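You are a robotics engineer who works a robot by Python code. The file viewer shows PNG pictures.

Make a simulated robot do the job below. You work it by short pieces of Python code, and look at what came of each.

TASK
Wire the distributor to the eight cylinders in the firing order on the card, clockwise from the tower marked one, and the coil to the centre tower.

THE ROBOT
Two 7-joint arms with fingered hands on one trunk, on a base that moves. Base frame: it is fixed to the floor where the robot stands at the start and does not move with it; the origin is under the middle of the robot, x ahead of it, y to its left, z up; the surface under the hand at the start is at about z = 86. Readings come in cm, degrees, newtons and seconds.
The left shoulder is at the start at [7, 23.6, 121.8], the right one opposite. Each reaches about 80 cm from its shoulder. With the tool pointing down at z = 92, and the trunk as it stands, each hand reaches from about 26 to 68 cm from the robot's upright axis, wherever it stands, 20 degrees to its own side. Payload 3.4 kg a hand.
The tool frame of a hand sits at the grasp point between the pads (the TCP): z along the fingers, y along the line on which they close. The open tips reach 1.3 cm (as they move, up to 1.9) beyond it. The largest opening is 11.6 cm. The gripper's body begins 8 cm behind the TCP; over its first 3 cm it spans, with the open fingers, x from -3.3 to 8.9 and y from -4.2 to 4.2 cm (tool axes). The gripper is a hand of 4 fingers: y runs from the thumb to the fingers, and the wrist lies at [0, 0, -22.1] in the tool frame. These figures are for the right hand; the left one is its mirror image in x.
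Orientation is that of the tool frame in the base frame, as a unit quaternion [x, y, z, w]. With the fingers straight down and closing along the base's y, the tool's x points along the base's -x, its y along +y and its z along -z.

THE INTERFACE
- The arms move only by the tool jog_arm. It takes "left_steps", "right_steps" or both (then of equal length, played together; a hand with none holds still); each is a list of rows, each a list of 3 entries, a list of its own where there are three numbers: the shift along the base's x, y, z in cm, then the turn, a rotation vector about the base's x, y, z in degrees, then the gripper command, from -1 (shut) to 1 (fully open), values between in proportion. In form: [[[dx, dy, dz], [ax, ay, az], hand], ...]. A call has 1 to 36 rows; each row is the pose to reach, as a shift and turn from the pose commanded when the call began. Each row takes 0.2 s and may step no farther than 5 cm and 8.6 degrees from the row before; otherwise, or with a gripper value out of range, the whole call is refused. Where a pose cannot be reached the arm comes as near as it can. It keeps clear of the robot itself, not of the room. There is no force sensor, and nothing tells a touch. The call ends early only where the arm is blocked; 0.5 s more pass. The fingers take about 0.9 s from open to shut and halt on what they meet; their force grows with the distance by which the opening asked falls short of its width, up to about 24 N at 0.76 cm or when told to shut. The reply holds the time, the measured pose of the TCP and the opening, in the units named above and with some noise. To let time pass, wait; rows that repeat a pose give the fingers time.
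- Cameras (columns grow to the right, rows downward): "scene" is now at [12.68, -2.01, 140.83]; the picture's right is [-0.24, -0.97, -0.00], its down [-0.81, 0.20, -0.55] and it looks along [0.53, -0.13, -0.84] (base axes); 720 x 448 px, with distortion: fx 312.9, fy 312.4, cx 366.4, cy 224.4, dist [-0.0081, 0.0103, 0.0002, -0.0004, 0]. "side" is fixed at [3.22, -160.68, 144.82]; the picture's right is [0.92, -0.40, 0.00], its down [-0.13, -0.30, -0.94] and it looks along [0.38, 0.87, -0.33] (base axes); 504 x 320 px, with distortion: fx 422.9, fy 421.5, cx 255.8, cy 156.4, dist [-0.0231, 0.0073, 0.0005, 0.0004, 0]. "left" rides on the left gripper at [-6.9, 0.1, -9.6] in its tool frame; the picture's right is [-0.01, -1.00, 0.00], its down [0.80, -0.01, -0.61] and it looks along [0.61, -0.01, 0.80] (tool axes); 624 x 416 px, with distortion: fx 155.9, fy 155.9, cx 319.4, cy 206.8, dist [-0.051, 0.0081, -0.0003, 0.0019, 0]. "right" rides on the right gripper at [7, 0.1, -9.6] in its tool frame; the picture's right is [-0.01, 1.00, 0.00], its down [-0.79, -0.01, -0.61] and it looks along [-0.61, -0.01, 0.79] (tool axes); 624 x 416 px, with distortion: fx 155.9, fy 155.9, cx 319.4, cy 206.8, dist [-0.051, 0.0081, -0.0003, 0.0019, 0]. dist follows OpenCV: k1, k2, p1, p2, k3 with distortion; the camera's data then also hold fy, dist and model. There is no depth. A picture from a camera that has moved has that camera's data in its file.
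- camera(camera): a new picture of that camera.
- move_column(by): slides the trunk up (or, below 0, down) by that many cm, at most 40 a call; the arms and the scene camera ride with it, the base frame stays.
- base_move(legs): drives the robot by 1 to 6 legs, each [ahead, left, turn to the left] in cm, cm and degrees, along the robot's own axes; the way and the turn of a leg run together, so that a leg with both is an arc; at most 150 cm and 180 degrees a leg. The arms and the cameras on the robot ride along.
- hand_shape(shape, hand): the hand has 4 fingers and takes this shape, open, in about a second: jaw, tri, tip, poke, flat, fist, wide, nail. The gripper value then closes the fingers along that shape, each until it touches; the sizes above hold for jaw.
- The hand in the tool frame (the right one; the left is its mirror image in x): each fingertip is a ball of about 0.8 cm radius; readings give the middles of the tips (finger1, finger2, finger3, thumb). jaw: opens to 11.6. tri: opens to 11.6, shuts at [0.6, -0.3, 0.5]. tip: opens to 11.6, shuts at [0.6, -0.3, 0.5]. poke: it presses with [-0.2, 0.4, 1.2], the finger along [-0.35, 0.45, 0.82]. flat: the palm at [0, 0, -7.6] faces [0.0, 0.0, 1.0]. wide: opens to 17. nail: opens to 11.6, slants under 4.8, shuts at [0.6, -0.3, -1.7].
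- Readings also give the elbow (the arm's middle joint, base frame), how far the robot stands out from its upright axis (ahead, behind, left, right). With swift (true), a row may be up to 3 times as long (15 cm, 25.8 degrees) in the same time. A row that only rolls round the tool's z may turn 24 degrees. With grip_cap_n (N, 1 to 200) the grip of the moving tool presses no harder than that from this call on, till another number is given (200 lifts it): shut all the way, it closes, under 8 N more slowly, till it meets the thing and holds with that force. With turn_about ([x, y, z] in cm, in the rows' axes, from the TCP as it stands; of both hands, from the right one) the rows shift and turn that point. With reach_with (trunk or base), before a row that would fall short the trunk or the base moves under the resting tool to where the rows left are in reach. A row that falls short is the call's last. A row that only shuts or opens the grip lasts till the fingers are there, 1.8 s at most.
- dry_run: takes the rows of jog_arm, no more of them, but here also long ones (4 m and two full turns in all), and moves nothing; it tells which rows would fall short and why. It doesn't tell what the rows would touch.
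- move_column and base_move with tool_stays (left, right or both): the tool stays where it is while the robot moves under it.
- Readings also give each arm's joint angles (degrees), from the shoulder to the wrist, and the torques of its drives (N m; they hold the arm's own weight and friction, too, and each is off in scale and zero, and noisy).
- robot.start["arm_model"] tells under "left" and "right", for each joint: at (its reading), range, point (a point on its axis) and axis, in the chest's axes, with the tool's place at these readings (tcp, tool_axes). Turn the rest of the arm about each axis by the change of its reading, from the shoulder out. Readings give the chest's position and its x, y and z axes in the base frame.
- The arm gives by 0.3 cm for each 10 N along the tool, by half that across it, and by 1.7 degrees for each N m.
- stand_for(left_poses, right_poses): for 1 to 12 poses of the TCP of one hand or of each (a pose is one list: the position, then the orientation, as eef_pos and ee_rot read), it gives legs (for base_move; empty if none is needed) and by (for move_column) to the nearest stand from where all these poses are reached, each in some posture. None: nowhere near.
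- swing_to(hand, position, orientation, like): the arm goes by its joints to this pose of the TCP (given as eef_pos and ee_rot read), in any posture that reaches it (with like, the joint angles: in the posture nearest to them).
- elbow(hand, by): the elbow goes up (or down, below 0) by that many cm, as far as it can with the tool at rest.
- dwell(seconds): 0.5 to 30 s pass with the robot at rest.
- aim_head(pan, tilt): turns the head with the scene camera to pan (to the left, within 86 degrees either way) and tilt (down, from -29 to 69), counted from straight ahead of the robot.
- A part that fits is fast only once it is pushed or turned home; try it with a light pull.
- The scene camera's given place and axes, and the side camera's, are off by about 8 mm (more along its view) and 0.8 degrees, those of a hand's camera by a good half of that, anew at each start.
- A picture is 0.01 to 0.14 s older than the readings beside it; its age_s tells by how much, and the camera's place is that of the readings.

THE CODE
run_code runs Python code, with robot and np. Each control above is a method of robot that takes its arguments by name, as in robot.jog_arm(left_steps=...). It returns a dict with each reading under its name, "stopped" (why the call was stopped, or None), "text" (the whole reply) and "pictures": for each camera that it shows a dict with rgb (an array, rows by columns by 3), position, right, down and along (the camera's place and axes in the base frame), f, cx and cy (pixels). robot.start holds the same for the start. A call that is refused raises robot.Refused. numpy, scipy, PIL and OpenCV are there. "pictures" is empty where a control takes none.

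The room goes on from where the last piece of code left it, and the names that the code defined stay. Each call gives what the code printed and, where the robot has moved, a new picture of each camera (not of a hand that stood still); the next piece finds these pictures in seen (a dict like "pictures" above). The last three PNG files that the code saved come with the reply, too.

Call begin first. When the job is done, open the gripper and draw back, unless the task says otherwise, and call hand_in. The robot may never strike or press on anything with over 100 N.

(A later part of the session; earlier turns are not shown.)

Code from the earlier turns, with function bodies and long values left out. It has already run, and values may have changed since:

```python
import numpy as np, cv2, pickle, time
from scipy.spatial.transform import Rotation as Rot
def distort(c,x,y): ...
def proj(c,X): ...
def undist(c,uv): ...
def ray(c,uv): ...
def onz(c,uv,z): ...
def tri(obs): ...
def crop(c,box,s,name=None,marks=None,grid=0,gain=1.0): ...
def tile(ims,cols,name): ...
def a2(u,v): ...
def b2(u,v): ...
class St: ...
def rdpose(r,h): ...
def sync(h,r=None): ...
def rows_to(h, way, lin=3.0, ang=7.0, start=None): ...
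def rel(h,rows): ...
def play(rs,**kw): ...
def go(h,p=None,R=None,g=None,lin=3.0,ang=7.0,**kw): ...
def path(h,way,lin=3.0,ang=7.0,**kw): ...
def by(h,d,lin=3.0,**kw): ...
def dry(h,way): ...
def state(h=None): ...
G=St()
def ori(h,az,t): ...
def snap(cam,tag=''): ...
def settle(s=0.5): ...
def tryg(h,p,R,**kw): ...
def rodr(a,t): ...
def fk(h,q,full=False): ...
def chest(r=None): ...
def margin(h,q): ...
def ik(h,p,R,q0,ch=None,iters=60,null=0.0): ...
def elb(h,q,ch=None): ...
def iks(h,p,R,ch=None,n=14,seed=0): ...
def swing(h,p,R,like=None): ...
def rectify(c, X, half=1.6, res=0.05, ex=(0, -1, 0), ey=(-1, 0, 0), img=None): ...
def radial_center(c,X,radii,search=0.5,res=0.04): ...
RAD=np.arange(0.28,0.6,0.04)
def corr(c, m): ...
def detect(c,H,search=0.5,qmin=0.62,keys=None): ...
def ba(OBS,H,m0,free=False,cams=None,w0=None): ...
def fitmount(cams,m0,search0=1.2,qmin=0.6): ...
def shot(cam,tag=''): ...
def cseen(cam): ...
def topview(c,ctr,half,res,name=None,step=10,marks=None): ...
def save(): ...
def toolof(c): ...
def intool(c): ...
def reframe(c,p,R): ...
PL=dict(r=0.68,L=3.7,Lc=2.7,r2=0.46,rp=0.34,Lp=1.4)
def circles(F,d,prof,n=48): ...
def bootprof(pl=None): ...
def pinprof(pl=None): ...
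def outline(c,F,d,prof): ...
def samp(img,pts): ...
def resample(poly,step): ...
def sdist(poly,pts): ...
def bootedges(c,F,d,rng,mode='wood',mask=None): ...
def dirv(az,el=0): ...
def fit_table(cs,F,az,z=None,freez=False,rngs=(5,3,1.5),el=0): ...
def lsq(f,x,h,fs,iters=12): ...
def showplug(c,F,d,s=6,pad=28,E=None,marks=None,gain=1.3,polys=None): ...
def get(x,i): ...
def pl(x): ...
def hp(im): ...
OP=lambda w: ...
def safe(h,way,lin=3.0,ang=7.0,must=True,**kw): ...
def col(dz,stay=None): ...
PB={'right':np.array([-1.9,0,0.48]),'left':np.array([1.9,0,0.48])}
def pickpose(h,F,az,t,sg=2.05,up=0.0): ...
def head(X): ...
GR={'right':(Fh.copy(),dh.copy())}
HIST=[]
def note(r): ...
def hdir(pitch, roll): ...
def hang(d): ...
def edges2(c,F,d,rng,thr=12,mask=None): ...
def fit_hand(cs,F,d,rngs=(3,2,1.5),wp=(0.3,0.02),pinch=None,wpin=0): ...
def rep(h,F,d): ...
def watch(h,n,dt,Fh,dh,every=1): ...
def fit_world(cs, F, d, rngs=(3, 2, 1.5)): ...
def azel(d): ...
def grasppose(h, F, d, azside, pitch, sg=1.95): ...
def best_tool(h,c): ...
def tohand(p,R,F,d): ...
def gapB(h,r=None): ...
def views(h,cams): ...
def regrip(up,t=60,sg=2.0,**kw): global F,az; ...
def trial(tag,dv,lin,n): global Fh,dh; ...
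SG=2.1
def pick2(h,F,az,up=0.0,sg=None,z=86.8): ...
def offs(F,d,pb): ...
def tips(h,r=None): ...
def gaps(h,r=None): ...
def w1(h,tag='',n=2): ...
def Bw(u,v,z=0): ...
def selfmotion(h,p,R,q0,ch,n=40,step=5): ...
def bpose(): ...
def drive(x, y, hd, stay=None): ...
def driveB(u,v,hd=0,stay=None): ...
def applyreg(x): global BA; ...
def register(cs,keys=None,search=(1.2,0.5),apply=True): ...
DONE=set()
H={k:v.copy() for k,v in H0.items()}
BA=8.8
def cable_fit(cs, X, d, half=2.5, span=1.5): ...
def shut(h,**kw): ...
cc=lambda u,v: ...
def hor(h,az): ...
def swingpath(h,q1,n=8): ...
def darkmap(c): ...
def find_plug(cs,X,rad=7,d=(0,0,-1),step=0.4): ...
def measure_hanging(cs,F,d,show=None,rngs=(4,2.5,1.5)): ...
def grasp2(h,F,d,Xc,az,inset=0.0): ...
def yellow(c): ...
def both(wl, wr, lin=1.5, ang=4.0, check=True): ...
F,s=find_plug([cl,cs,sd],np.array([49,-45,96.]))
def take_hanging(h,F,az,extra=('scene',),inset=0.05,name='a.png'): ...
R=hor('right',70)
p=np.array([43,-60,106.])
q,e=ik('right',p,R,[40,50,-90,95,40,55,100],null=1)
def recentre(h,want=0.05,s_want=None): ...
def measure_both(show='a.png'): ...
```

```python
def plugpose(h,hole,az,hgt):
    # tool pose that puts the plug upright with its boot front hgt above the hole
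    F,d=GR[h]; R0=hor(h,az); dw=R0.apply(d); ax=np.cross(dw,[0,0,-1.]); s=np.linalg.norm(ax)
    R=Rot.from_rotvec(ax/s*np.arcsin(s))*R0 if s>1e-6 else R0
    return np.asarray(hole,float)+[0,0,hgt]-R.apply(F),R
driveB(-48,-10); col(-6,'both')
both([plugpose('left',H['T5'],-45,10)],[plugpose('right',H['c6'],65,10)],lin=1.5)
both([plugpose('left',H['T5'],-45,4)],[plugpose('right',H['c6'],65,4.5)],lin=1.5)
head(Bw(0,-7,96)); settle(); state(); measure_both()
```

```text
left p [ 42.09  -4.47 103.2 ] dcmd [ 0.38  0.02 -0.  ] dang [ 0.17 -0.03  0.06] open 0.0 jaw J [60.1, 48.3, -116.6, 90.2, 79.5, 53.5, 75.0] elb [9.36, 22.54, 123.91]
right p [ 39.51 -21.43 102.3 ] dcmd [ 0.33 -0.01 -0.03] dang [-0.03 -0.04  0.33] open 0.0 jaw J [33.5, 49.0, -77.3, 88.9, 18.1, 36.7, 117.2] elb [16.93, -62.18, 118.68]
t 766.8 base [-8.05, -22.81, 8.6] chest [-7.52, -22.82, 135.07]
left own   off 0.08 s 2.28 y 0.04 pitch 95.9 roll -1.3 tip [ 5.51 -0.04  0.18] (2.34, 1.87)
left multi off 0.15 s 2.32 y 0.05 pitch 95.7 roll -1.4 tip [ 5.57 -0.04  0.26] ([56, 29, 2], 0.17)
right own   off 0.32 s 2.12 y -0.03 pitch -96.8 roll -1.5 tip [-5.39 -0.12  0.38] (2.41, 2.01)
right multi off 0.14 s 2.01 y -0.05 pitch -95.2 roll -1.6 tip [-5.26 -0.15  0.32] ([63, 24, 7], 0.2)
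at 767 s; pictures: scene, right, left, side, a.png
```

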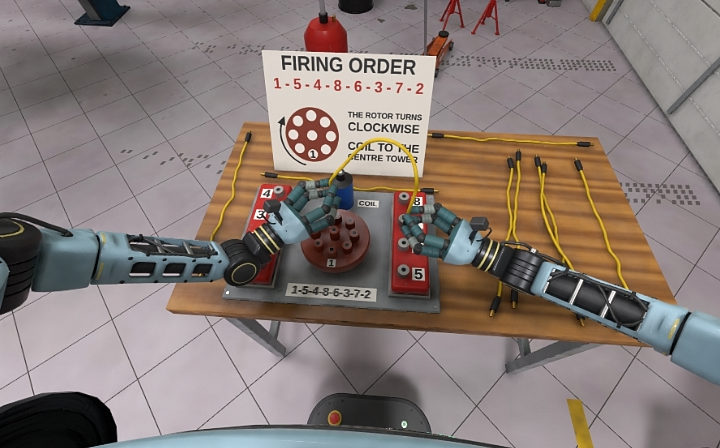

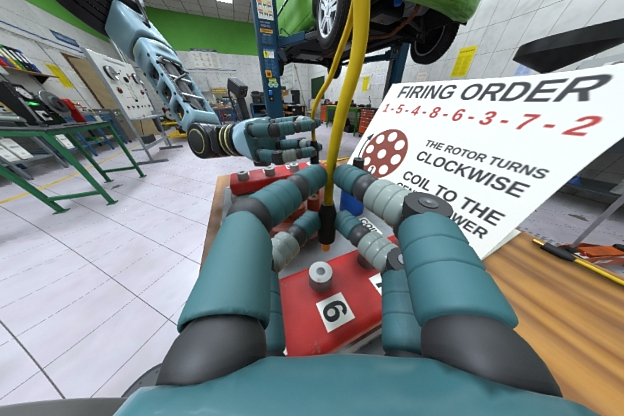

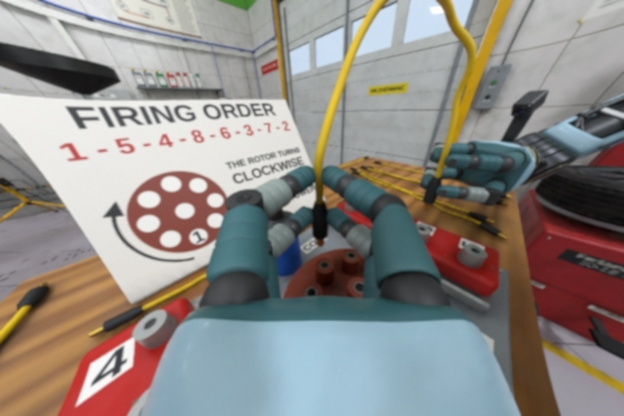

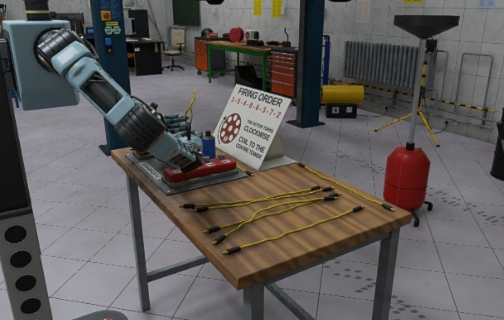

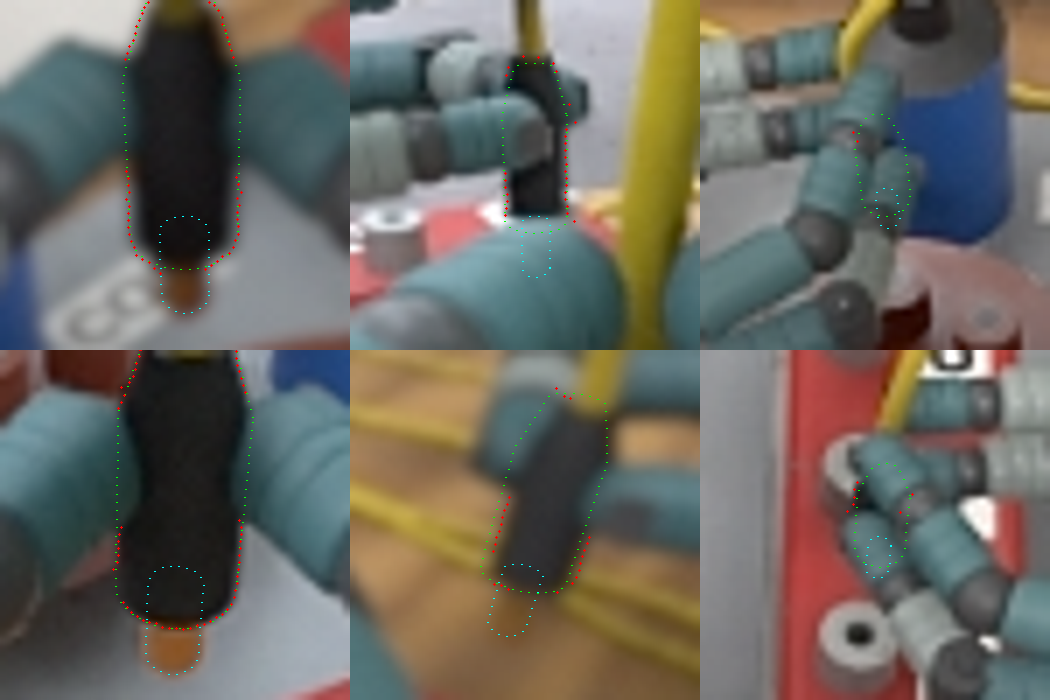

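```python
lib18=r'''
def resync_fine(h,c):
    p,R=best_tool(h,c); G.cmd[h]=(p,R)
def hole_err(h,k,n=2):
    # horizontal offset hole - pin tip, and height of the boot front over the socket top, from the hand's own camera
    cs=[shot(h) for i in range(n)]; c=cs[0]; c=dict(c); c['rgb']=np.mean([x['rgb'] for x in cs],0).round().astype(np.uint8)
    p,R=toolof(c); pb,_=best_tool(h,c); F,d=GR[h]; tip=p+R.apply(F+PL['Lp']*d)
    r=radial_center(c,H[k],RAD,0.45); e0=(H[k]-tip-(pb-p))[:2]; hg=(pb+R.apply(F))[2]-H[k][2]; tilt=R.apply(d)
    e=None
    if r is not None and r[1]>0.55: e=(onz(c,r[0],H[k][2]+p[2]-pb[2])-tip)[:2]
    print('  %s %s err seen %s (q %.2f) map %s height %.2f tilt %s'%(h,k,e,r[1] if r else 0,e0,hg,np.degrees(tilt[:2]).round(1)))
    return e,e0,hg,c
def holeview(h,k,c,s=6,pad=36):
    p,R=toolof(c); F,d=GR[h]; th=np.linspace(0,6.28,30)
    return showplug(c,p+R.apply(F),R.apply(d),s,pad,polys=[proj(c,H[k]+0.42*np.stack([np.cos(th),np.sin(th),0*th],1))],gain=1.5)
'''
open('lib18.py','w').write(lib18); exec(lib18)
h,k='right','c6'
resync_fine('right',shot('right')); resync_fine('left',shot('left'))
GR['right']=(np.array([-3.97,-0.09,0.48]),hdir(-94,-1.4)); print(rep(h,*GR[h]))
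p,R=plugpose(h,H[k],65,3.2); go(h,p,R,lin=1); settle(); ims=[]
for i in range(3):
    e,e0,hg,c=hole_err(h,k); ims.append(holeview(h,k,c))
    if np.linalg.norm(e)<0.04: break
    by(h,[e[0],e[1],0]); settle()
by(h,[0,0,1.6-hg],lin=0.5); settle(); e,e0,hg,c=hole_err(h,k); ims.append(holeview(h,k,c,6)); print(G.last['right_joint torques'])
cl=shot('left'); p,R=toolof(c); ims.append(showplug(cl,p+R.apply(GR[h][0]),R.apply(GR[h][1]),8,27,marks=[proj(cl,H[k])]))
tile(ims[-3:],3,'a.png')
```

```text
off 0.14 s 2.07 y -0.04 pitch -94.0 roll -1.4 tip [-5.32 -0.12  0.39]
  right c6 err seen [-0.04 -0.16] (q 0.89) map [ 0.02 -0.02] height 3.07 tilt [0.  0.1]
  right c6 err seen [-0.09 -0.07] (q 0.90) map [-0.    0.17] height 3.08 tilt [0.1 0.1]
  right c6 err seen [0.11 0.08] (q 0.89) map [0.14 0.08] height 3.18 tilt [0.  0.1]
  right c6 err seen [-0.01 -0.06] (q 0.59) map [-0.04  0.08] height 1.57 tilt [0.1 0.1]
[8.34, 3.06, 4.85, 3.85, 0.22, 0.74, -0.06]
at 774 s; pictures: scene, right, side, a.png
```

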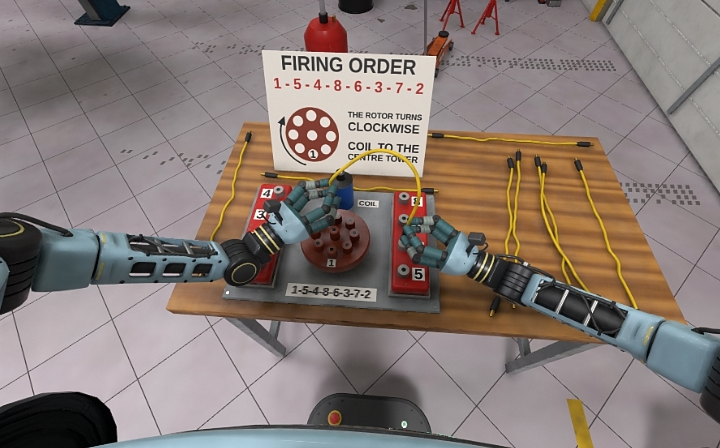

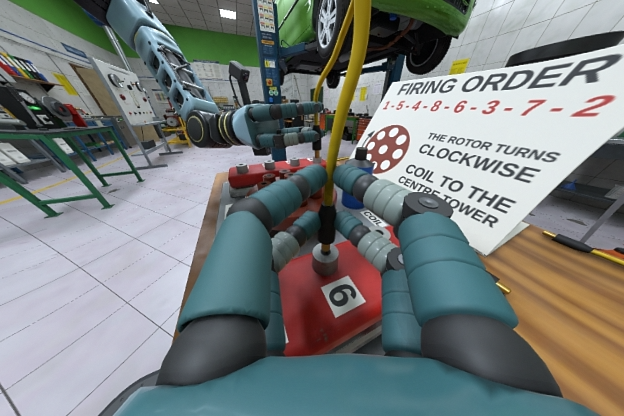

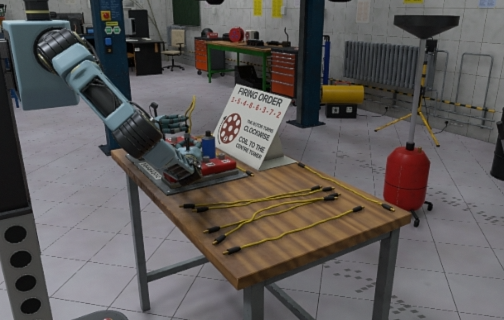

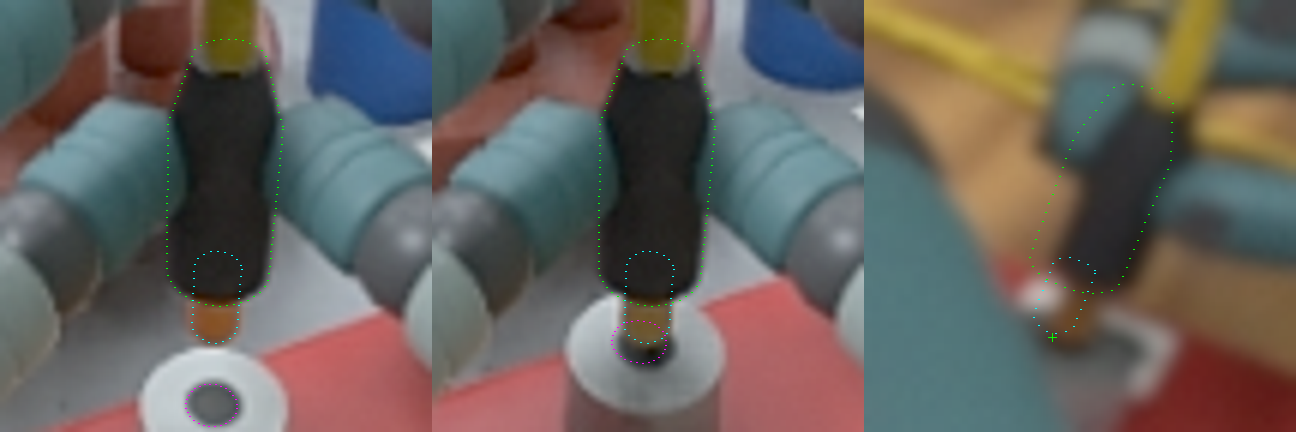

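```python
def wrench_z(h,r,r0):
    # vertical force at the TCP from the change in joint torques (least squares)
    q=r[h+'_joint angles']; pp,T,pts,axs=fk(h,q,True); J=np.cross(axs,pp-pts)/100; dt=np.array(r[h+'_joint torques'])-np.array(r0[h+'_joint torques'])
    w=np.array([1,1,1,1,3,3,1.]); f=np.linalg.lstsq(J*w[:,None],dt*w,rcond=None)[0]; return -chest(r)[1]@f
ims=[]; r0=G.last; Fr,dr=GR[h]; z0=G.cmd[h][0][2]
for i in range(7):
    by(h,[0,0,-0.25],lin=0.13); c=shot(h); p,R=best_tool(h,c); F,d,E,q=fit_hand([intool(c)],Fr,dr,rngs=(2,1.5))
    f=wrench_z(h,G.last,r0)
    print('cmd %.2f h %.2f'%(1.57+G.cmd[h][0][2]-z0,(p+R.apply(Fr))[2]-H[k][2]),rep(h,F,d),'F',f.round(1),tips(h)[1:3].ravel()); ims.append(holeview(h,k,c,5,30))
    if f[2]>14: break
tile(ims,4,'a.png')
```

```text
cmd 1.32 h 1.35 off 0.33 s 2.11 y -0.03 pitch -97.5 roll -1.3 tip [-5.37 -0.11  0.36] F [ 0.  -1.1  0.3] [-1.92  1.23  0.33 -1.94 -1.18  0.47]
cmd 1.07 h 0.97 off 0.31 s 2.10 y -0.03 pitch -97.5 roll -1.3 tip [-5.36 -0.11  0.33] F [ 0.3 -1.   1.1] [-1.92  1.23  0.33 -1.94 -1.18  0.47]
cmd 0.82 h 0.94 off 0.27 s 2.06 y -0.03 pitch -97.4 roll -1.0 tip [-5.32 -0.09  0.31] F [ 0.4 -1.4  4.1] [-1.92  1.23  0.33 -1.94 -1.18  0.47]
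cmd 0.57 h 0.82 off 0.31 s 2.07 y -0.03 pitch -97.7 roll -1.2 tip [-5.33 -0.1   0.33] F [ 0.3 -1.4  6. ] [-1.92  1.23  0.33 -1.94 -1.18  0.47]
cmd 0.32 h 0.53 off 0.31 s 2.07 y -0.03 pitch -98.0 roll -1.3 tip [-5.33 -0.1   0.31] F [ 0.3 -1.4  6. ] [-1.92  1.23  0.33 -1.94 -1.18  0.47]
cmd 0.07 h 0.47 off 0.36 s 2.08 y -0.02 pitch -98.7 roll -1.1 tip [-5.35 -0.09  0.31] F [ 0.1 -1.9  8.9] [-1.92  1.23  0.33 -1.94 -1.18  0.47]
cmd -0.18 h 0.26 off 0.31 s 2.04 y -0.03 pitch -99.0 roll -1.1 tip [-5.3  -0.09  0.26] F [ 0.2 -2.  13.1] [-1.92  1.23  0.33 -1.94 -1.18  0.47]
at 779 s; pictures: scene, right, side, a.png
```

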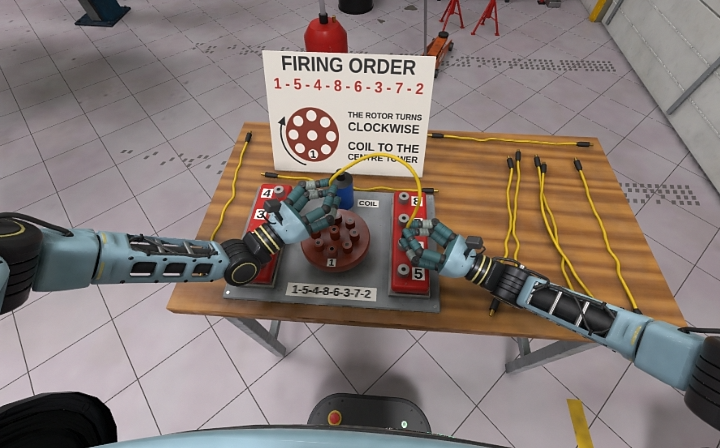

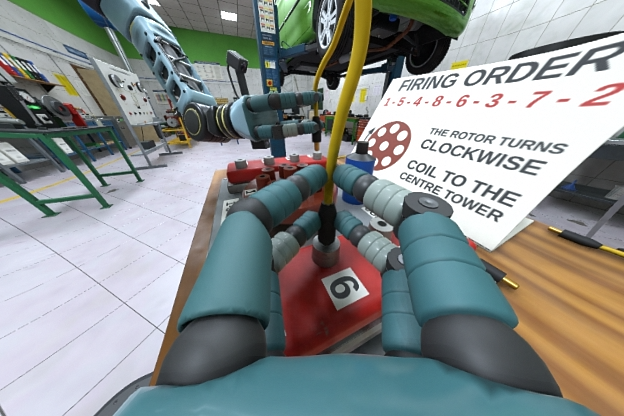

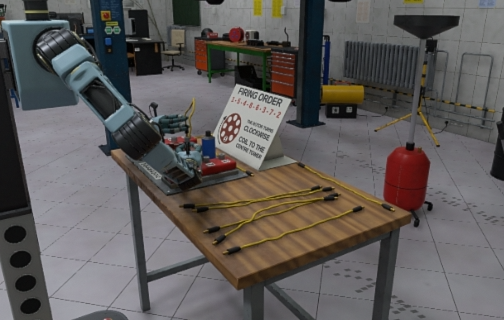

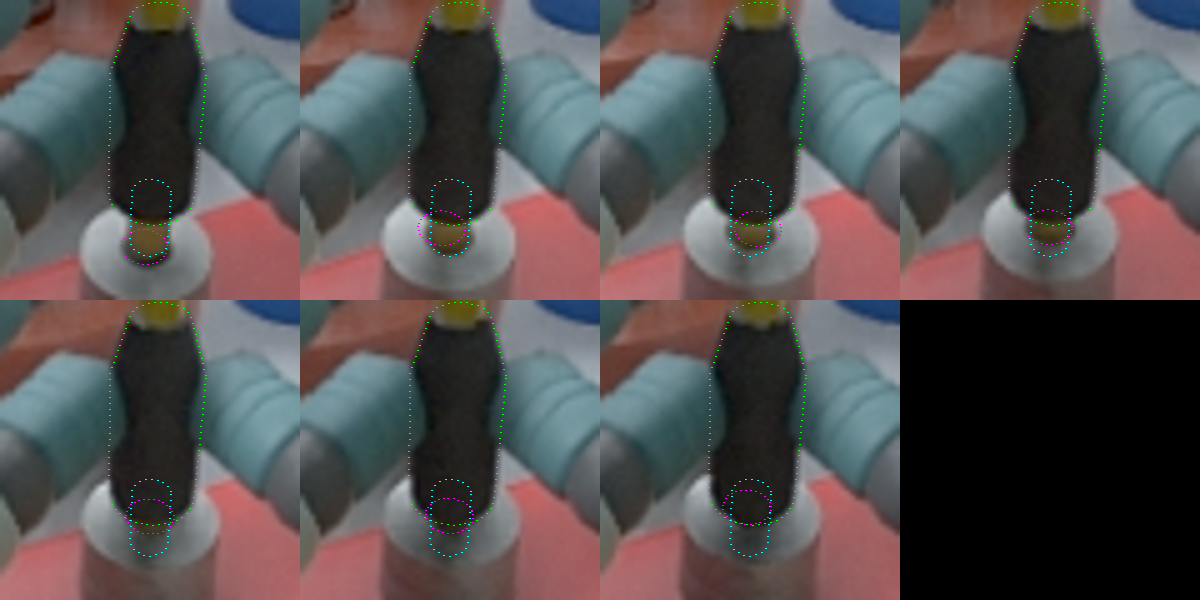

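```python
ims=[]
for i in range(6):
    by(h,[0,0,-0.12],lin=0.12); c=shot(h); p,R=best_tool(h,c); F,d,E,q=fit_hand([intool(c)],Fr,dr,rngs=(2,1.5))
    f=wrench_z(h,G.last,r0)
    print('cmd %.2f h %.2f'%(1.57+G.cmd[h][0][2]-z0,(p+R.apply(Fr))[2]-H[k][2]),rep(h,F,d),'F',f.round(1),tips(h)[1:3].ravel()); ims.append(holeview(h,k,c,5,30))
    if f[2]>24: break
cl=shot('left'); ims.append(crop(cl,(*(proj(cl,H[k]).round()-[20,28]),*(proj(cl,H[k]).round()+[20,12])),7))
tile(ims,4,'a.png')
```

```text
cmd -0.30 h 0.31 off 0.27 s 2.01 y -0.03 pitch -98.9 roll -1.1 tip [-5.27 -0.09  0.23] F [ 0.  -2.3 14.9] [-1.92  1.23  0.33 -1.94 -1.18  0.47]
cmd -0.42 h 0.01 off 0.29 s 2.05 y -0.03 pitch -99.0 roll -1.4 tip [-5.3  -0.11  0.23] F [-0.1 -1.3 12. ] [-1.92  1.23  0.33 -1.94 -1.18  0.47]
cmd -0.54 h -0.18 off 0.35 s 2.06 y -0.03 pitch -99.9 roll -1.4 tip [-5.31 -0.11  0.23] F [ 0.  -2.1 12. ] [-1.92  1.23  0.33 -1.94 -1.18  0.47]
cmd -0.66 h -0.20 off 0.26 s 2.02 y -0.03 pitch -98.2 roll -1.4 tip [-5.28 -0.12  0.26] F [-0.3 -2.7 14.9] [-1.92  1.23  0.33 -1.94 -1.18  0.47]
cmd -0.78 h -0.09 off 0.37 s 2.03 y -0.02 pitch -100.9 roll -1.6 tip [-5.29 -0.12  0.2 ] F [-0.1 -3.1 17.6] [-1.92  1.23  0.33 -1.94 -1.18  0.47]
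cmd -0.90 h -0.10 off 0.36 s 2.04 y -0.03 pitch -100.4 roll -1.6 tip [-5.3  -0.12  0.22] F [-0.7 -3.5 18.2] [-1.92  1.23  0.33 -1.94 -1.18  0.47]
at 782 s; pictures: scene, right, side, a.png
```

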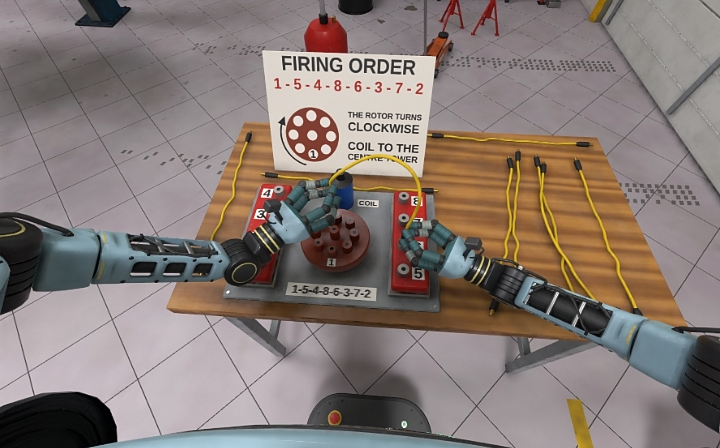

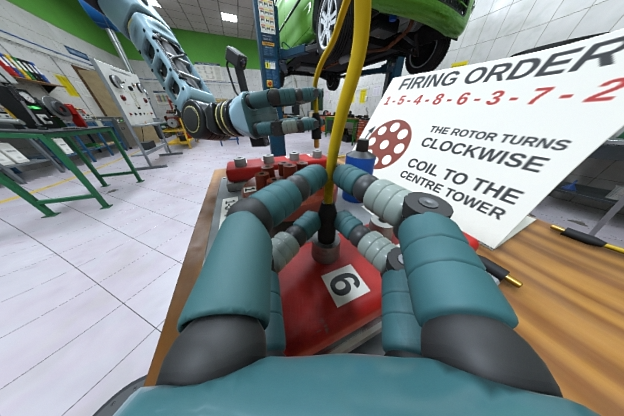

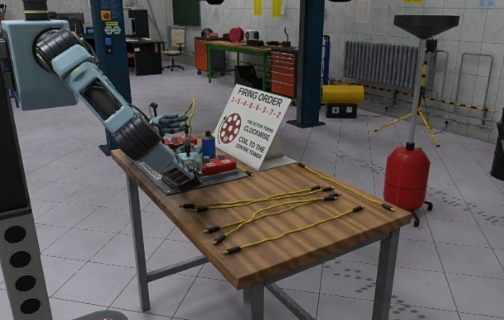

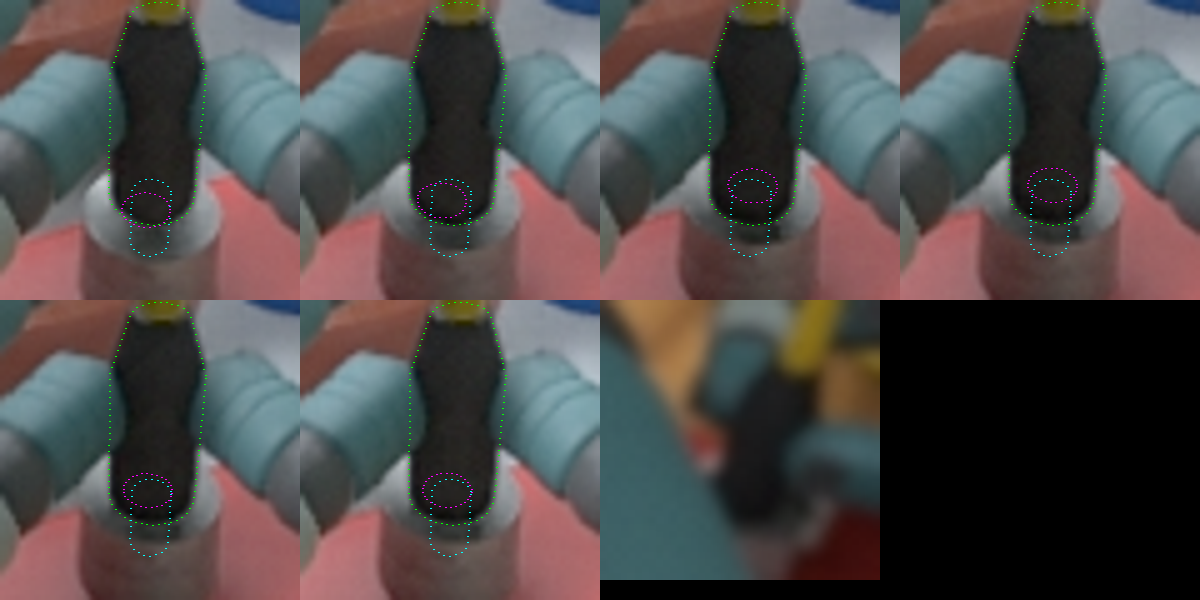

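```python
ims=[]
for dz in(0.7,0.15,0.15,0.1):
    by(h,[0,0,dz],lin=0.2); c=shot(h); p,R=best_tool(h,c); f=wrench_z(h,G.last,r0)
    print('cmd %.2f h %.2f'%(1.57+G.cmd[h][0][2]-z0,(p+R.apply(Fr))[2]-H[k][2]),'F',f.round(1)); ims.append(holeview(h,k,c,5,30))
    if f[2]<-5: break
go(h,G.cmd[h][0]*[1,1,0]+[0,0,z0-1.57-0.2],lin=0.2); go(h,g=OP(2.6)); settle(); c=shot(h); ims.append(holeview(h,k,c,5,30))
p,R=G.cmd[h]; go(h,p-R.apply([0,0,3]),lin=0.7); settle(); c=shot(h)
F,d,E,q=fit_world([c],H[k],np.array([0,0,-1.])); print(F-H[k],azel(d)); ims.append(showplug(c,H[k],np.array([0,0,-1.]),5,30,gain=1.5))
tile(ims,6,'a.png')
```

```text
cmd -0.20 h -0.15 F [-0.5 -0.7  3.7]
cmd -0.05 h -0.07 F [-0.6 -0.4  0.7]
cmd 0.10 h -0.07 F [-0.8  0.2 -6.6]
[ 0.08  0.1  -0.03] (-113.28857756197166, -87.14091553853777)
at 789 s; pictures: scene, right, side, a.png
```

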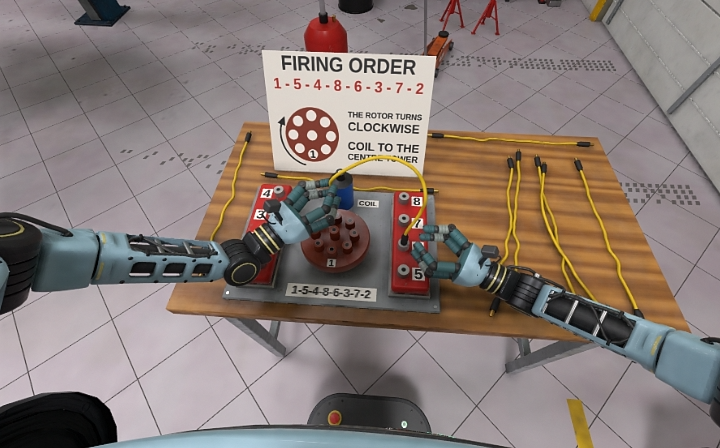

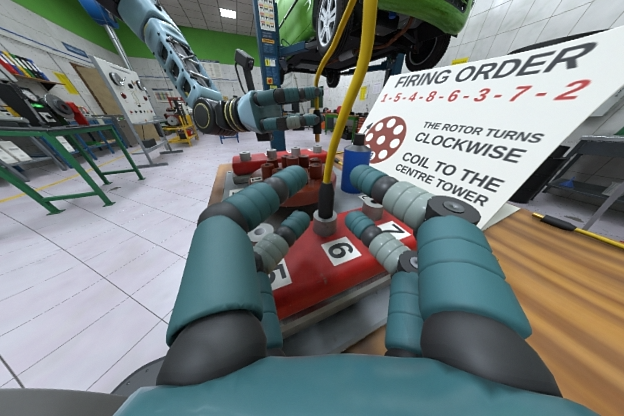

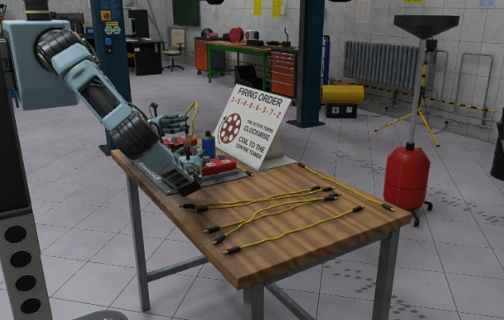

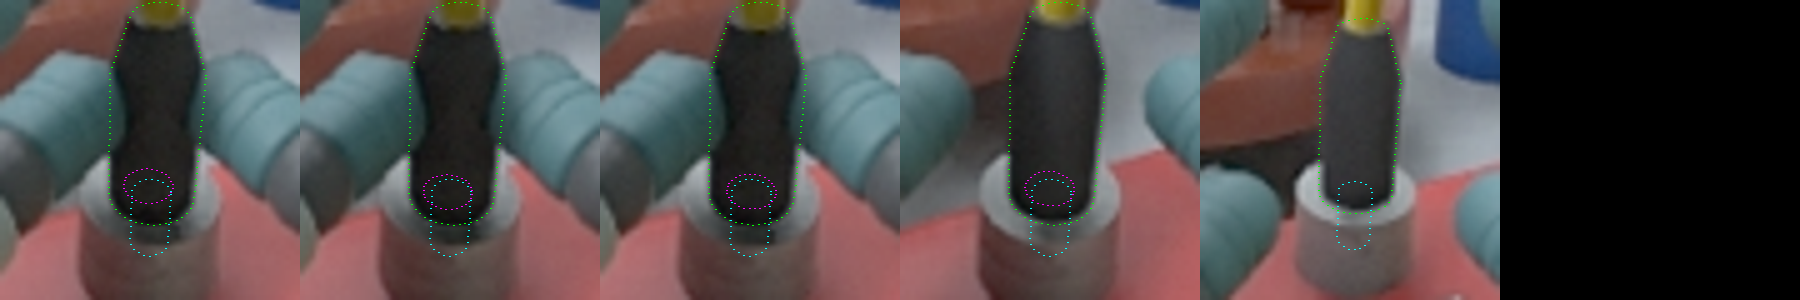

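```python
DONE.add('c6')
p,R=G.cmd['right']; safe('right',[(p-R.apply([0,0,2]),None,OP(9)),(Bw(-8,-21,100),hor('right',62),OP(11))],lin=1.5)
h,k='left','T5'
GR['left']=(np.array([4.08,-0.02,0.33]),hdir(95.5,-1.4)); print(rep(h,*GR[h]))
resync_fine(h,shot(h)); p,R=plugpose(h,H[k],-45,3.2); go(h,p,R,lin=1); settle(); ims=[]
es=[]
for i in range(2):
    e,e0,hg,c=hole_err(h,k); ims.append(holeview(h,k,c))
    by(h,[e[0]*0.8,e[1]*0.8,0]); settle()
by(h,[0,0,1.75-hg],lin=0.5); settle(); e,e0,hg,c=hole_err(h,k); ims.append(holeview(h,k,c,6))
cr=shot('right'); p,R=toolof(c); ims.append(showplug(cr,p+R.apply(GR[h][0]),R.apply(GR[h][1]),9,24,marks=[proj(cr,H[j]) for j in H]))
tile(ims[-3:],3,'a.png')
```

```text
off 0.06 s 2.18 y 0.03 pitch 95.5 roll -1.4 tip [ 5.42 -0.05  0.2 ]
  left T5 err seen [-0.19  0.03] (q 0.95) map [0.15 0.09] height 3.23 tilt [ 0. -0.]
  left T5 err seen [-0.12  0.07] (q 0.93) map [0.05 0.01] height 3.24 tilt [ 0.2 -0. ]
  left T5 err seen None (q 0.46) map [ 0.27 -0.15] height 1.75 tilt [ 0.1 -0.1]
at 796 s; pictures: scene, right, left, side, a.png
```

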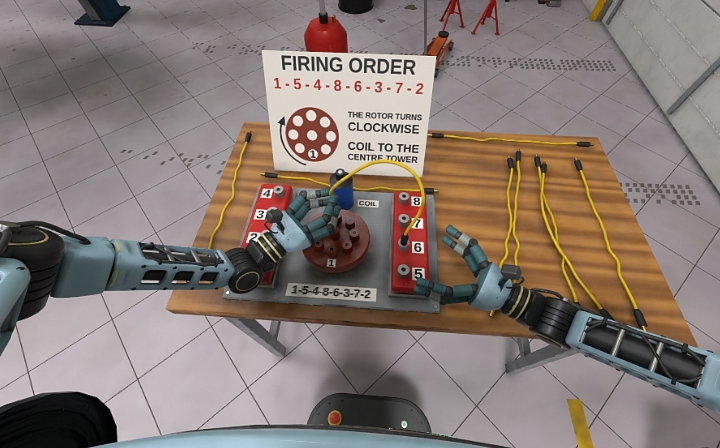

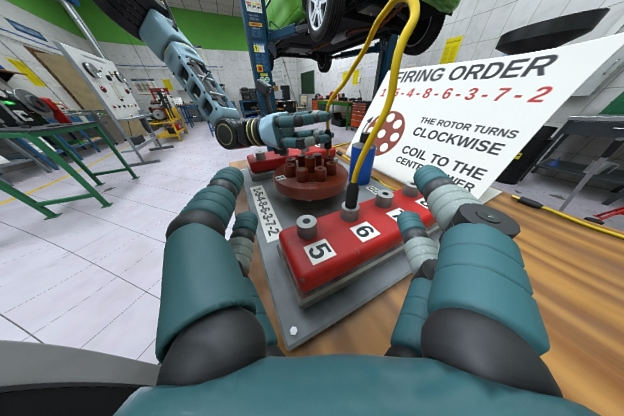

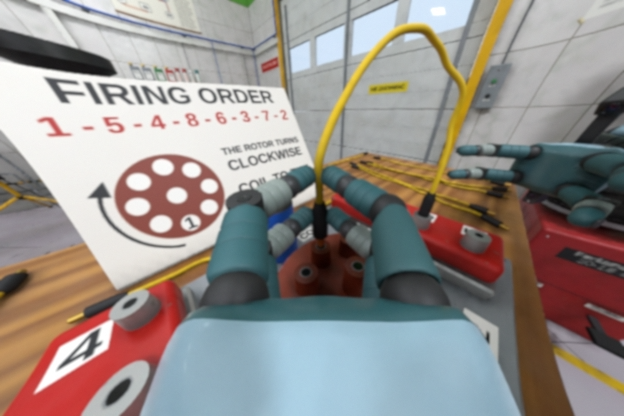

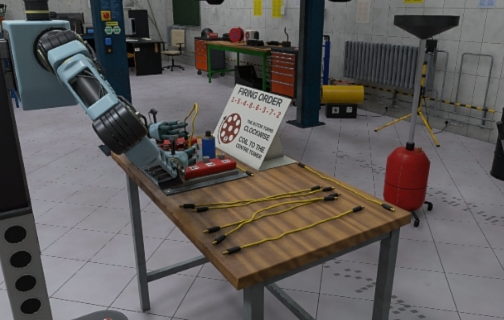

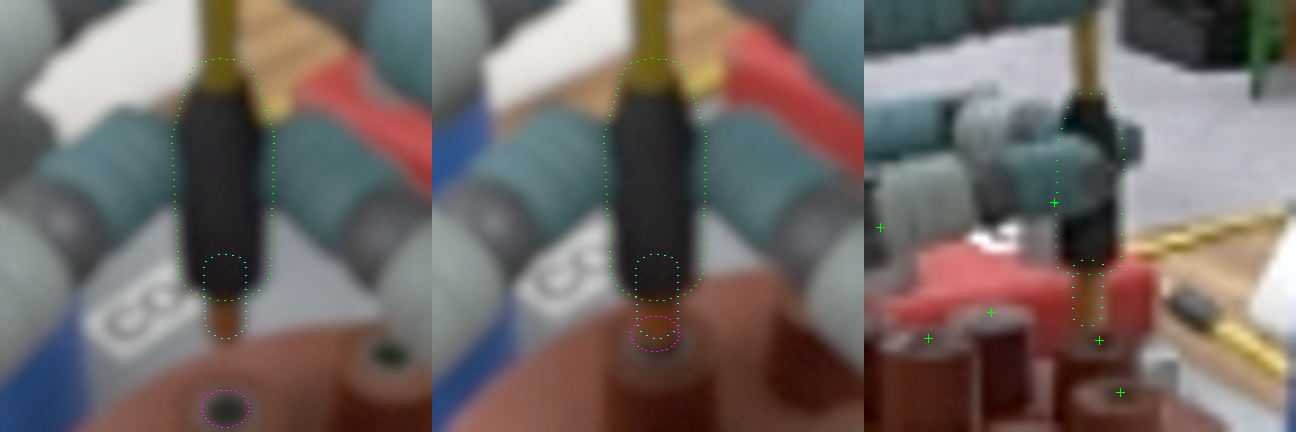

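```python
def multi_err(h,k,hs=(4.4,4.0,3.6,3.3,3.0),hg=None):
    p0,R0=G.cmd[h]; F,d=GR[h]; hc=(p0+R0.apply(F))[2]-H[k][2]; S=[];M=[];Z=[]; import io,contextlib
    for x in hs:
        go(h,p0+[0,0,x-hc],R0,lin=1.0)
        with contextlib.redirect_stdout(io.StringIO()): e,e0,hg,c=hole_err(h,k,1)
        if e is not None: S.append(e)
        M.append(e0); Z.append(hg-x)
    S=np.array(S); M=np.array(M); fw=R0.apply([0,0,1])[:2]; lt=np.array([-fw[1],fw[0]]); T=np.array([fw,lt]).T
    print('  %s %s fwd/left seen'%(h,k),(S.mean(0)@T) if len(S) else None,'sd',S.std(0) if len(S) else None,len(S),'map',M.mean(0)@T,'sd',M.std(0),'dz %.2f'%np.mean(Z))
    return (S.mean(0) if len(S)>=2 else None),M.mean(0),np.mean(Z),c
es,em,dz,c=multi_err(h,k,(4.6,4.3,4.0,3.7,3.4,3.1,2.8))
es,em,dz,c=multi_err(h,k,(4.6,4.3,4.0,3.7,3.4,3.1,2.8))
```

```text
left T5 fwd/left seen [0.11 0.03] sd [0.05 0.04] 7 map [0.32 0.13] sd [0.06 0.03] dz 0.03
  left T5 fwd/left seen [0.1  0.05] sd [0.02 0.03] 7 map [0.36 0.17] sd [0.04 0.05] dz 0.04
at 805 s; pictures: scene, left, side
```

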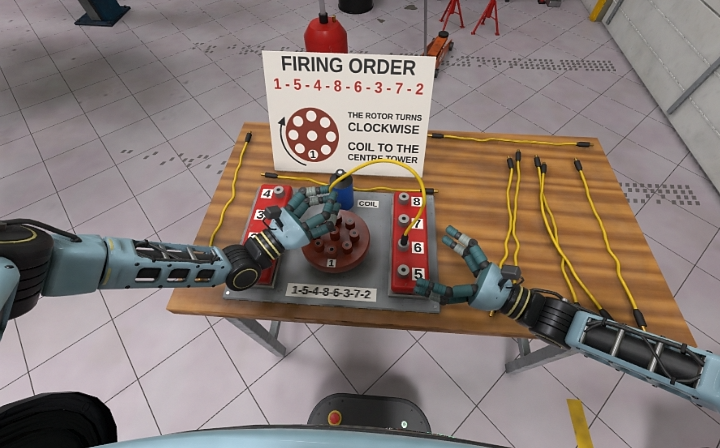

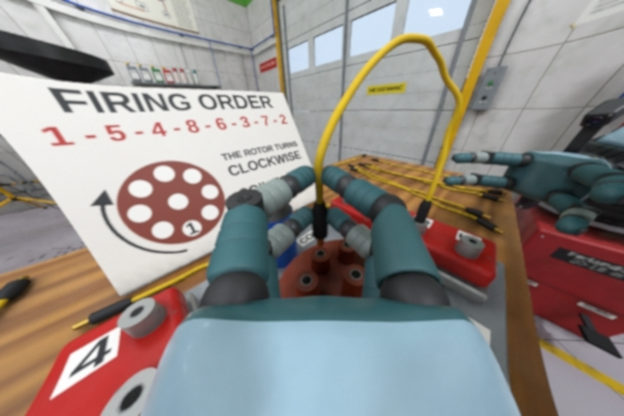

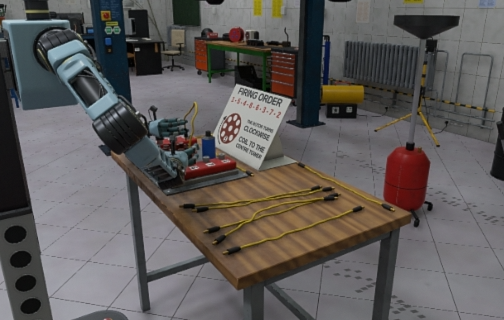

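```python
lib19=r'''
def wrench_z(h,r,r0):
    q=r[h+'_joint angles']; pp,T,pts,axs=fk(h,q,True); J=np.cross(axs,pp-pts)/100; dt=np.array(r[h+'_joint torques'])-np.array(r0[h+'_joint torques'])
    w=np.array([1,1,1,1,3,3,1.]); f=np.linalg.lstsq(J*w[:,None],dt*w,rcond=None)[0]; return -chest(r)[1]@f
def push(h,k,hnow,name='b.png',fmax=23):
    # hnow: present height of the boot front over the socket top
    p0,R=G.cmd[h]; Fr,dr=GR[h]; at=lambda x: p0+[0,0,x-hnow]; ims=[]
    go(h,at(1.9),lin=0.5); go(h,at(1.6),lin=0.15); r0=G.last; log=[]; seated=False; G.r0=r0; G.at=at
    for x in [1.3,1.05,0.8,0.5,0.2,-0.1,-0.3,-0.45,-0.6,-0.75,-0.9,-1.05,-1.2,-1.35]:
        go(h,at(x),lin=0.15); c=shot(h); p,Rt=best_tool(h,c); hg=(p+Rt.apply(Fr))[2]-H[k][2]; f=wrench_z(h,G.last,r0)
        log.append('%.2f:h%.2f F%s'%(x,hg,f.round(0).astype(int).tolist()))
        if x in(1.05,0.2,-0.45): ims.append(holeview(h,k,c,5,30))
        if (x>=0.8 and f[2]>7.5) or (x>=0.2 and f[2]>13):
            print(' | '.join(log)); print('MISS'); ims.append(holeview(h,k,c,5,30)); go(h,at(2.2),lin=0.3); tile(ims,6,name); return False
        if x<=-0.6 and hg<0.06 and f[2]>17: seated=True; break
        if f[2]>fmax: break
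    print(' | '.join(log)); ims.append(holeview(h,k,c,5,30)); tile(ims,6,name); G.ims=ims; G.xs=x
    return seated
def pull_release(h,k,back=3.0,op=2.5,name='b.png'):
    Fr,dr=GR[h]; at=G.at; log=[]; hs=[]; x0=None
    for x in(-0.25,-0.1,0.03,0.15,0.27,0.39):
        go(h,at(x),lin=0.3); c=shot(h); p,Rt=best_tool(h,c); hg=(p+Rt.apply(Fr))[2]-H[k][2]; f=wrench_z(h,G.last,G.r0); log.append('%.2f:h%.2f F%.1f'%(x,hg,f[2]))
        if f[2]>2: x0=x
        if f[2]<-4: break
    print('pull',' | '.join(log)); ims=G.ims+[holeview(h,k,c,5,30)]
    if hg>0.25 or f[2]>-4: tile(ims,6,name); print('PULL TEST FAILED'); return False
    go(h,at(x-0.35),lin=0.3); go(h,g=OP(op)); p,R=G.cmd[h]; go(h,p-R.apply([0,0,back]),lin=0.7); c=shot(h)
    F,d,E,q=fit_world([c],H[k],np.array([0,0,-1.])); print('seated plug minus socket',F-H[k],np.round(azel(d),0)); ims.append(showplug(c,H[k],np.array([0,0,-1.]),5,30,gain=1.5))
    tile(ims,6,name); DONE.add(k); GR[h]=None; return True
'''
open('lib19.py','w').write(lib19); exec(lib19)
fw=G.cmd[h][1].apply([0,0,1])[:2]; e=es+0.08*fw; by(h,[e[0],e[1],0]); by(h,[0,0,-1.0],lin=0.5)
cr=shot('right'); c=shot(h); p,R=toolof(c); showplug(cr,p+R.apply(GR[h][0]),R.apply(GR[h][1]),9,24,marks=[proj(cr,H[j]) for j in H]).save('a.png')
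ok=push(h,k,1.8+dz); print(ok)
```

```text
STOPPED: stopped in row 1 (left hand): the arm was blocked; the commanded pose is now the measured one
OFF left pos [41.78 -4.67 99.21] want [41.81 -4.53 98.18] ang 1.0
time_s: 814.3
left_eef_pos: [41.78, -4.67, 99.21]
left_ee_rot: [0.217, 0.63, -0.222, 0.712]
left_opening: 0.0
left_shape: jaw
left_fingertips: [[-1.86, 1.17, 0.53], [1.89, 1.22, 0.47], [1.88, -1.12, 0.36], [-1.81, -0.65, 0.6]]
left_joint angles: [54.7, 41.3, -116.8, 77.8, 76.9, 58.7, 80.4]
left_joint torques: [10.67, 2.88, 4.34, -2.29, 0.4, -0.34, -0.05]
left_elbow: [10.26, 19.8, 121.12]
right_eef_pos: [32.85, -27.6, 99.93]
right_ee_rot: [0.574, 0.409, 0.578, -0.411]
right_opening: 11.08
right_shape: jaw
right_fingertips: [[1.92, 6.31, 0.52], [-1.9, 6.23, 0.48], [-1.93, -6.33, 0.41], [1.81, -6
Traceback (most recent call last):
  File "code70", line 35, in <module>
    ok=push(h,k,1.8+dz); print(ok)
RuntimeError: move fell short
at 814 s; pictures: scene, right, left, side, a.png
```

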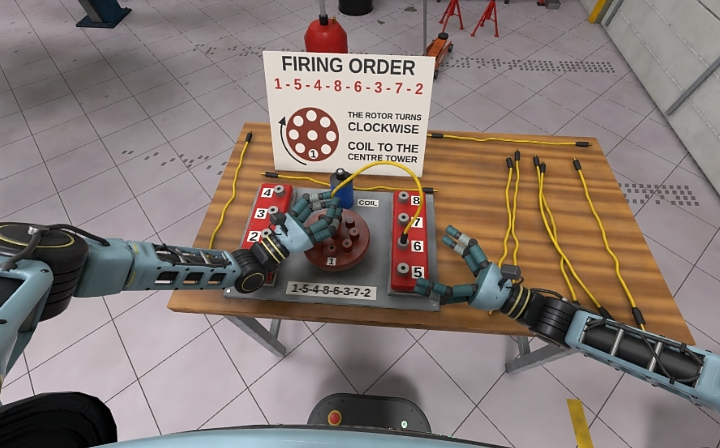

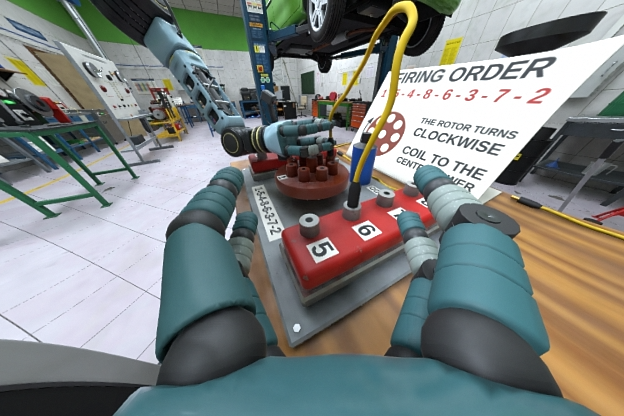

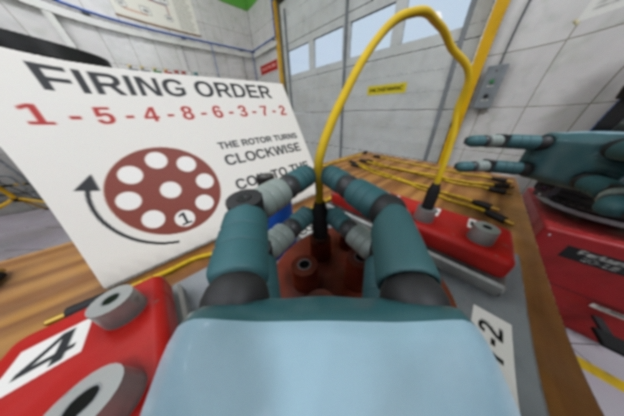

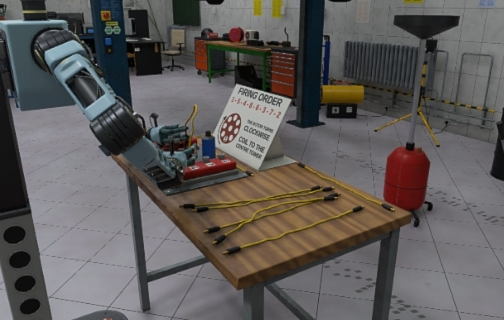

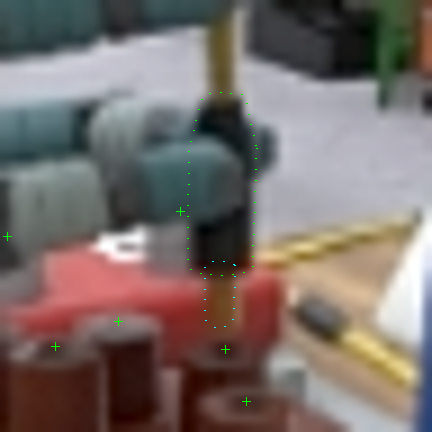

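```python
Fr,dr=GR[h]
for r in HIST[-13:]:
    p,R=rdpose(r,h); print(r['time_s'],'h %.2f'%((p+R.apply(Fr))[2]-H[k][2]),wrench_z(h,r,G.r0).round(1),(np.array(r['left_joint torques'])-G.r0['left_joint torques']).round(2),'pitch',np.degrees(np.arcsin(R.apply([0,0,1])[2])).round(1))
p,R=rdpose(G.last,h)
def tob(X): 
    v=np.asarray(X)-H['T0']*[1,1,0]; return np.array([v@dirv(BA),v@dirv(BA+90),v[2]])
for j in('T0','T2','T3','T4','c1','c2','c3'): print(j,'in tool',R.inv().apply(H[j]-p))
print(G.last['text'][600:1400])
cr=cseen('right'); crop(cr,(200,100,380,210),8,'a.png',gain=1.4); crop(cseen('side'),(120,100,240,190),10,'b.png',gain=1.4)
```

```text
806.1 h 1.68 [0.1 0.2 0.2] [-0.01 -0.16 -0.36  0.28  0.07 -0.02 -0.09] pitch 5.4
806.3 h 1.67 [-0.5 -0.2  0.2] [ 0.31  0.34 -0.04  0.    0.07 -0.09 -0.04] pitch 5.4
807.1 h 1.48 [0. 0. 0.] [0. 0. 0. 0. 0. 0. 0.] pitch 5.5
808.0 h 1.02 [-0.4  0.4  0.3] [-0.07 -0.28 -0.09  0.04  0.05 -0.05  0.03] pitch 5.5
808.6 h 1.11 [0.3 0.3 0.1] [-0.12 -0.29 -0.24  0.12 -0.04  0.   -0.05] pitch 5.4
809.1 h 0.86 [ 0.8 -0.4  3.3] [-1.82  0.31 -1.52 -0.52  0.09 -0.67 -0.04] pitch 5.7
809.9 h 0.65 [-0.6 -0.3  4.7] [-1.46  0.39 -2.15 -1.04  0.23 -0.99 -0.06] pitch 5.7
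810.5 h 0.44 [-0.1  0.2  7. ] [-2.89  0.2  -3.04 -1.29  0.18 -1.49  0.01] pitch 5.7
811.3 h 0.31 [-1.  -0.2 11.4] [-4.45  0.8  -4.47 -2.14  0.43 -2.43 -0.01] pitch 5.9
812.1 h 0.20 [-1.1 -0.8 15.2] [-5.47  2.06 -5.92 -1.96  0.6  -3.38 -0.07] pitch 6.2
812.7 h 0.21 [ 6.1 -0.8 16.7] [-11.15  -0.54  -8.83  -1.82   0.56  -3.05   0.  ] pitch 6.2
813.5 h 0.25 [16.8  0.3 19.3] [-20.72  -5.93 -13.64  -0.73   0.89  -2.38  -0.08] pitch 6.4
814.3 h 0.25 [-6.8 -0.9  4.3] [ 1.77  1.03 -0.38 -4.18  0.43 -0.99 -0.06] pitch 6.4
T0 in tool [ 3.1  -2.96 -2.75]
T2 in tool [ 3.39 -2.98 -7.2 ]
T3 in tool [ 3.64  0.13 -5.93]
T4 in tool [ 4.01  1.41 -2.84]
c1 in tool [  3.21   2.46 -19.  ]
c2 in tool [  3.83   6.97 -14.5 ]
c3 in tool [  4.47  11.45 -10.03]
.37, 0.47]]
right_joint angles: [19.8, 59.6, -73.8, 97.1, 23.3, 40.7, 106.8]
right_joint torques: [5.9, 5.04, 4.62, 3.78, 0.21, 0.68, -0.05]
right_elbow: [12.0, -66.08, 120.24]
left joints allow a turn about the tool's z of: [260.0, -90.0]
trunk travel left (down, up): [-85.9, 8.1]
robot x, y, heading: [-8.08, -22.83, 8.6]
stands out: [54.2, 26.3, 47.1, 52.8]
chest position: [-8.2, -23.04, 135.03]
chest axes: [[0.9889, 0.1483, 0.0031], [-0.1483, 0.9889, 0.0005], [-0.003, -0.0009, 1.0]]
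head pan, tilt: [4.6, 57.0]
stopped in row 1 (left hand): the arm was blocked; the commanded pose is now the measured one
at 814 s; pictures: a.png, b.png
```

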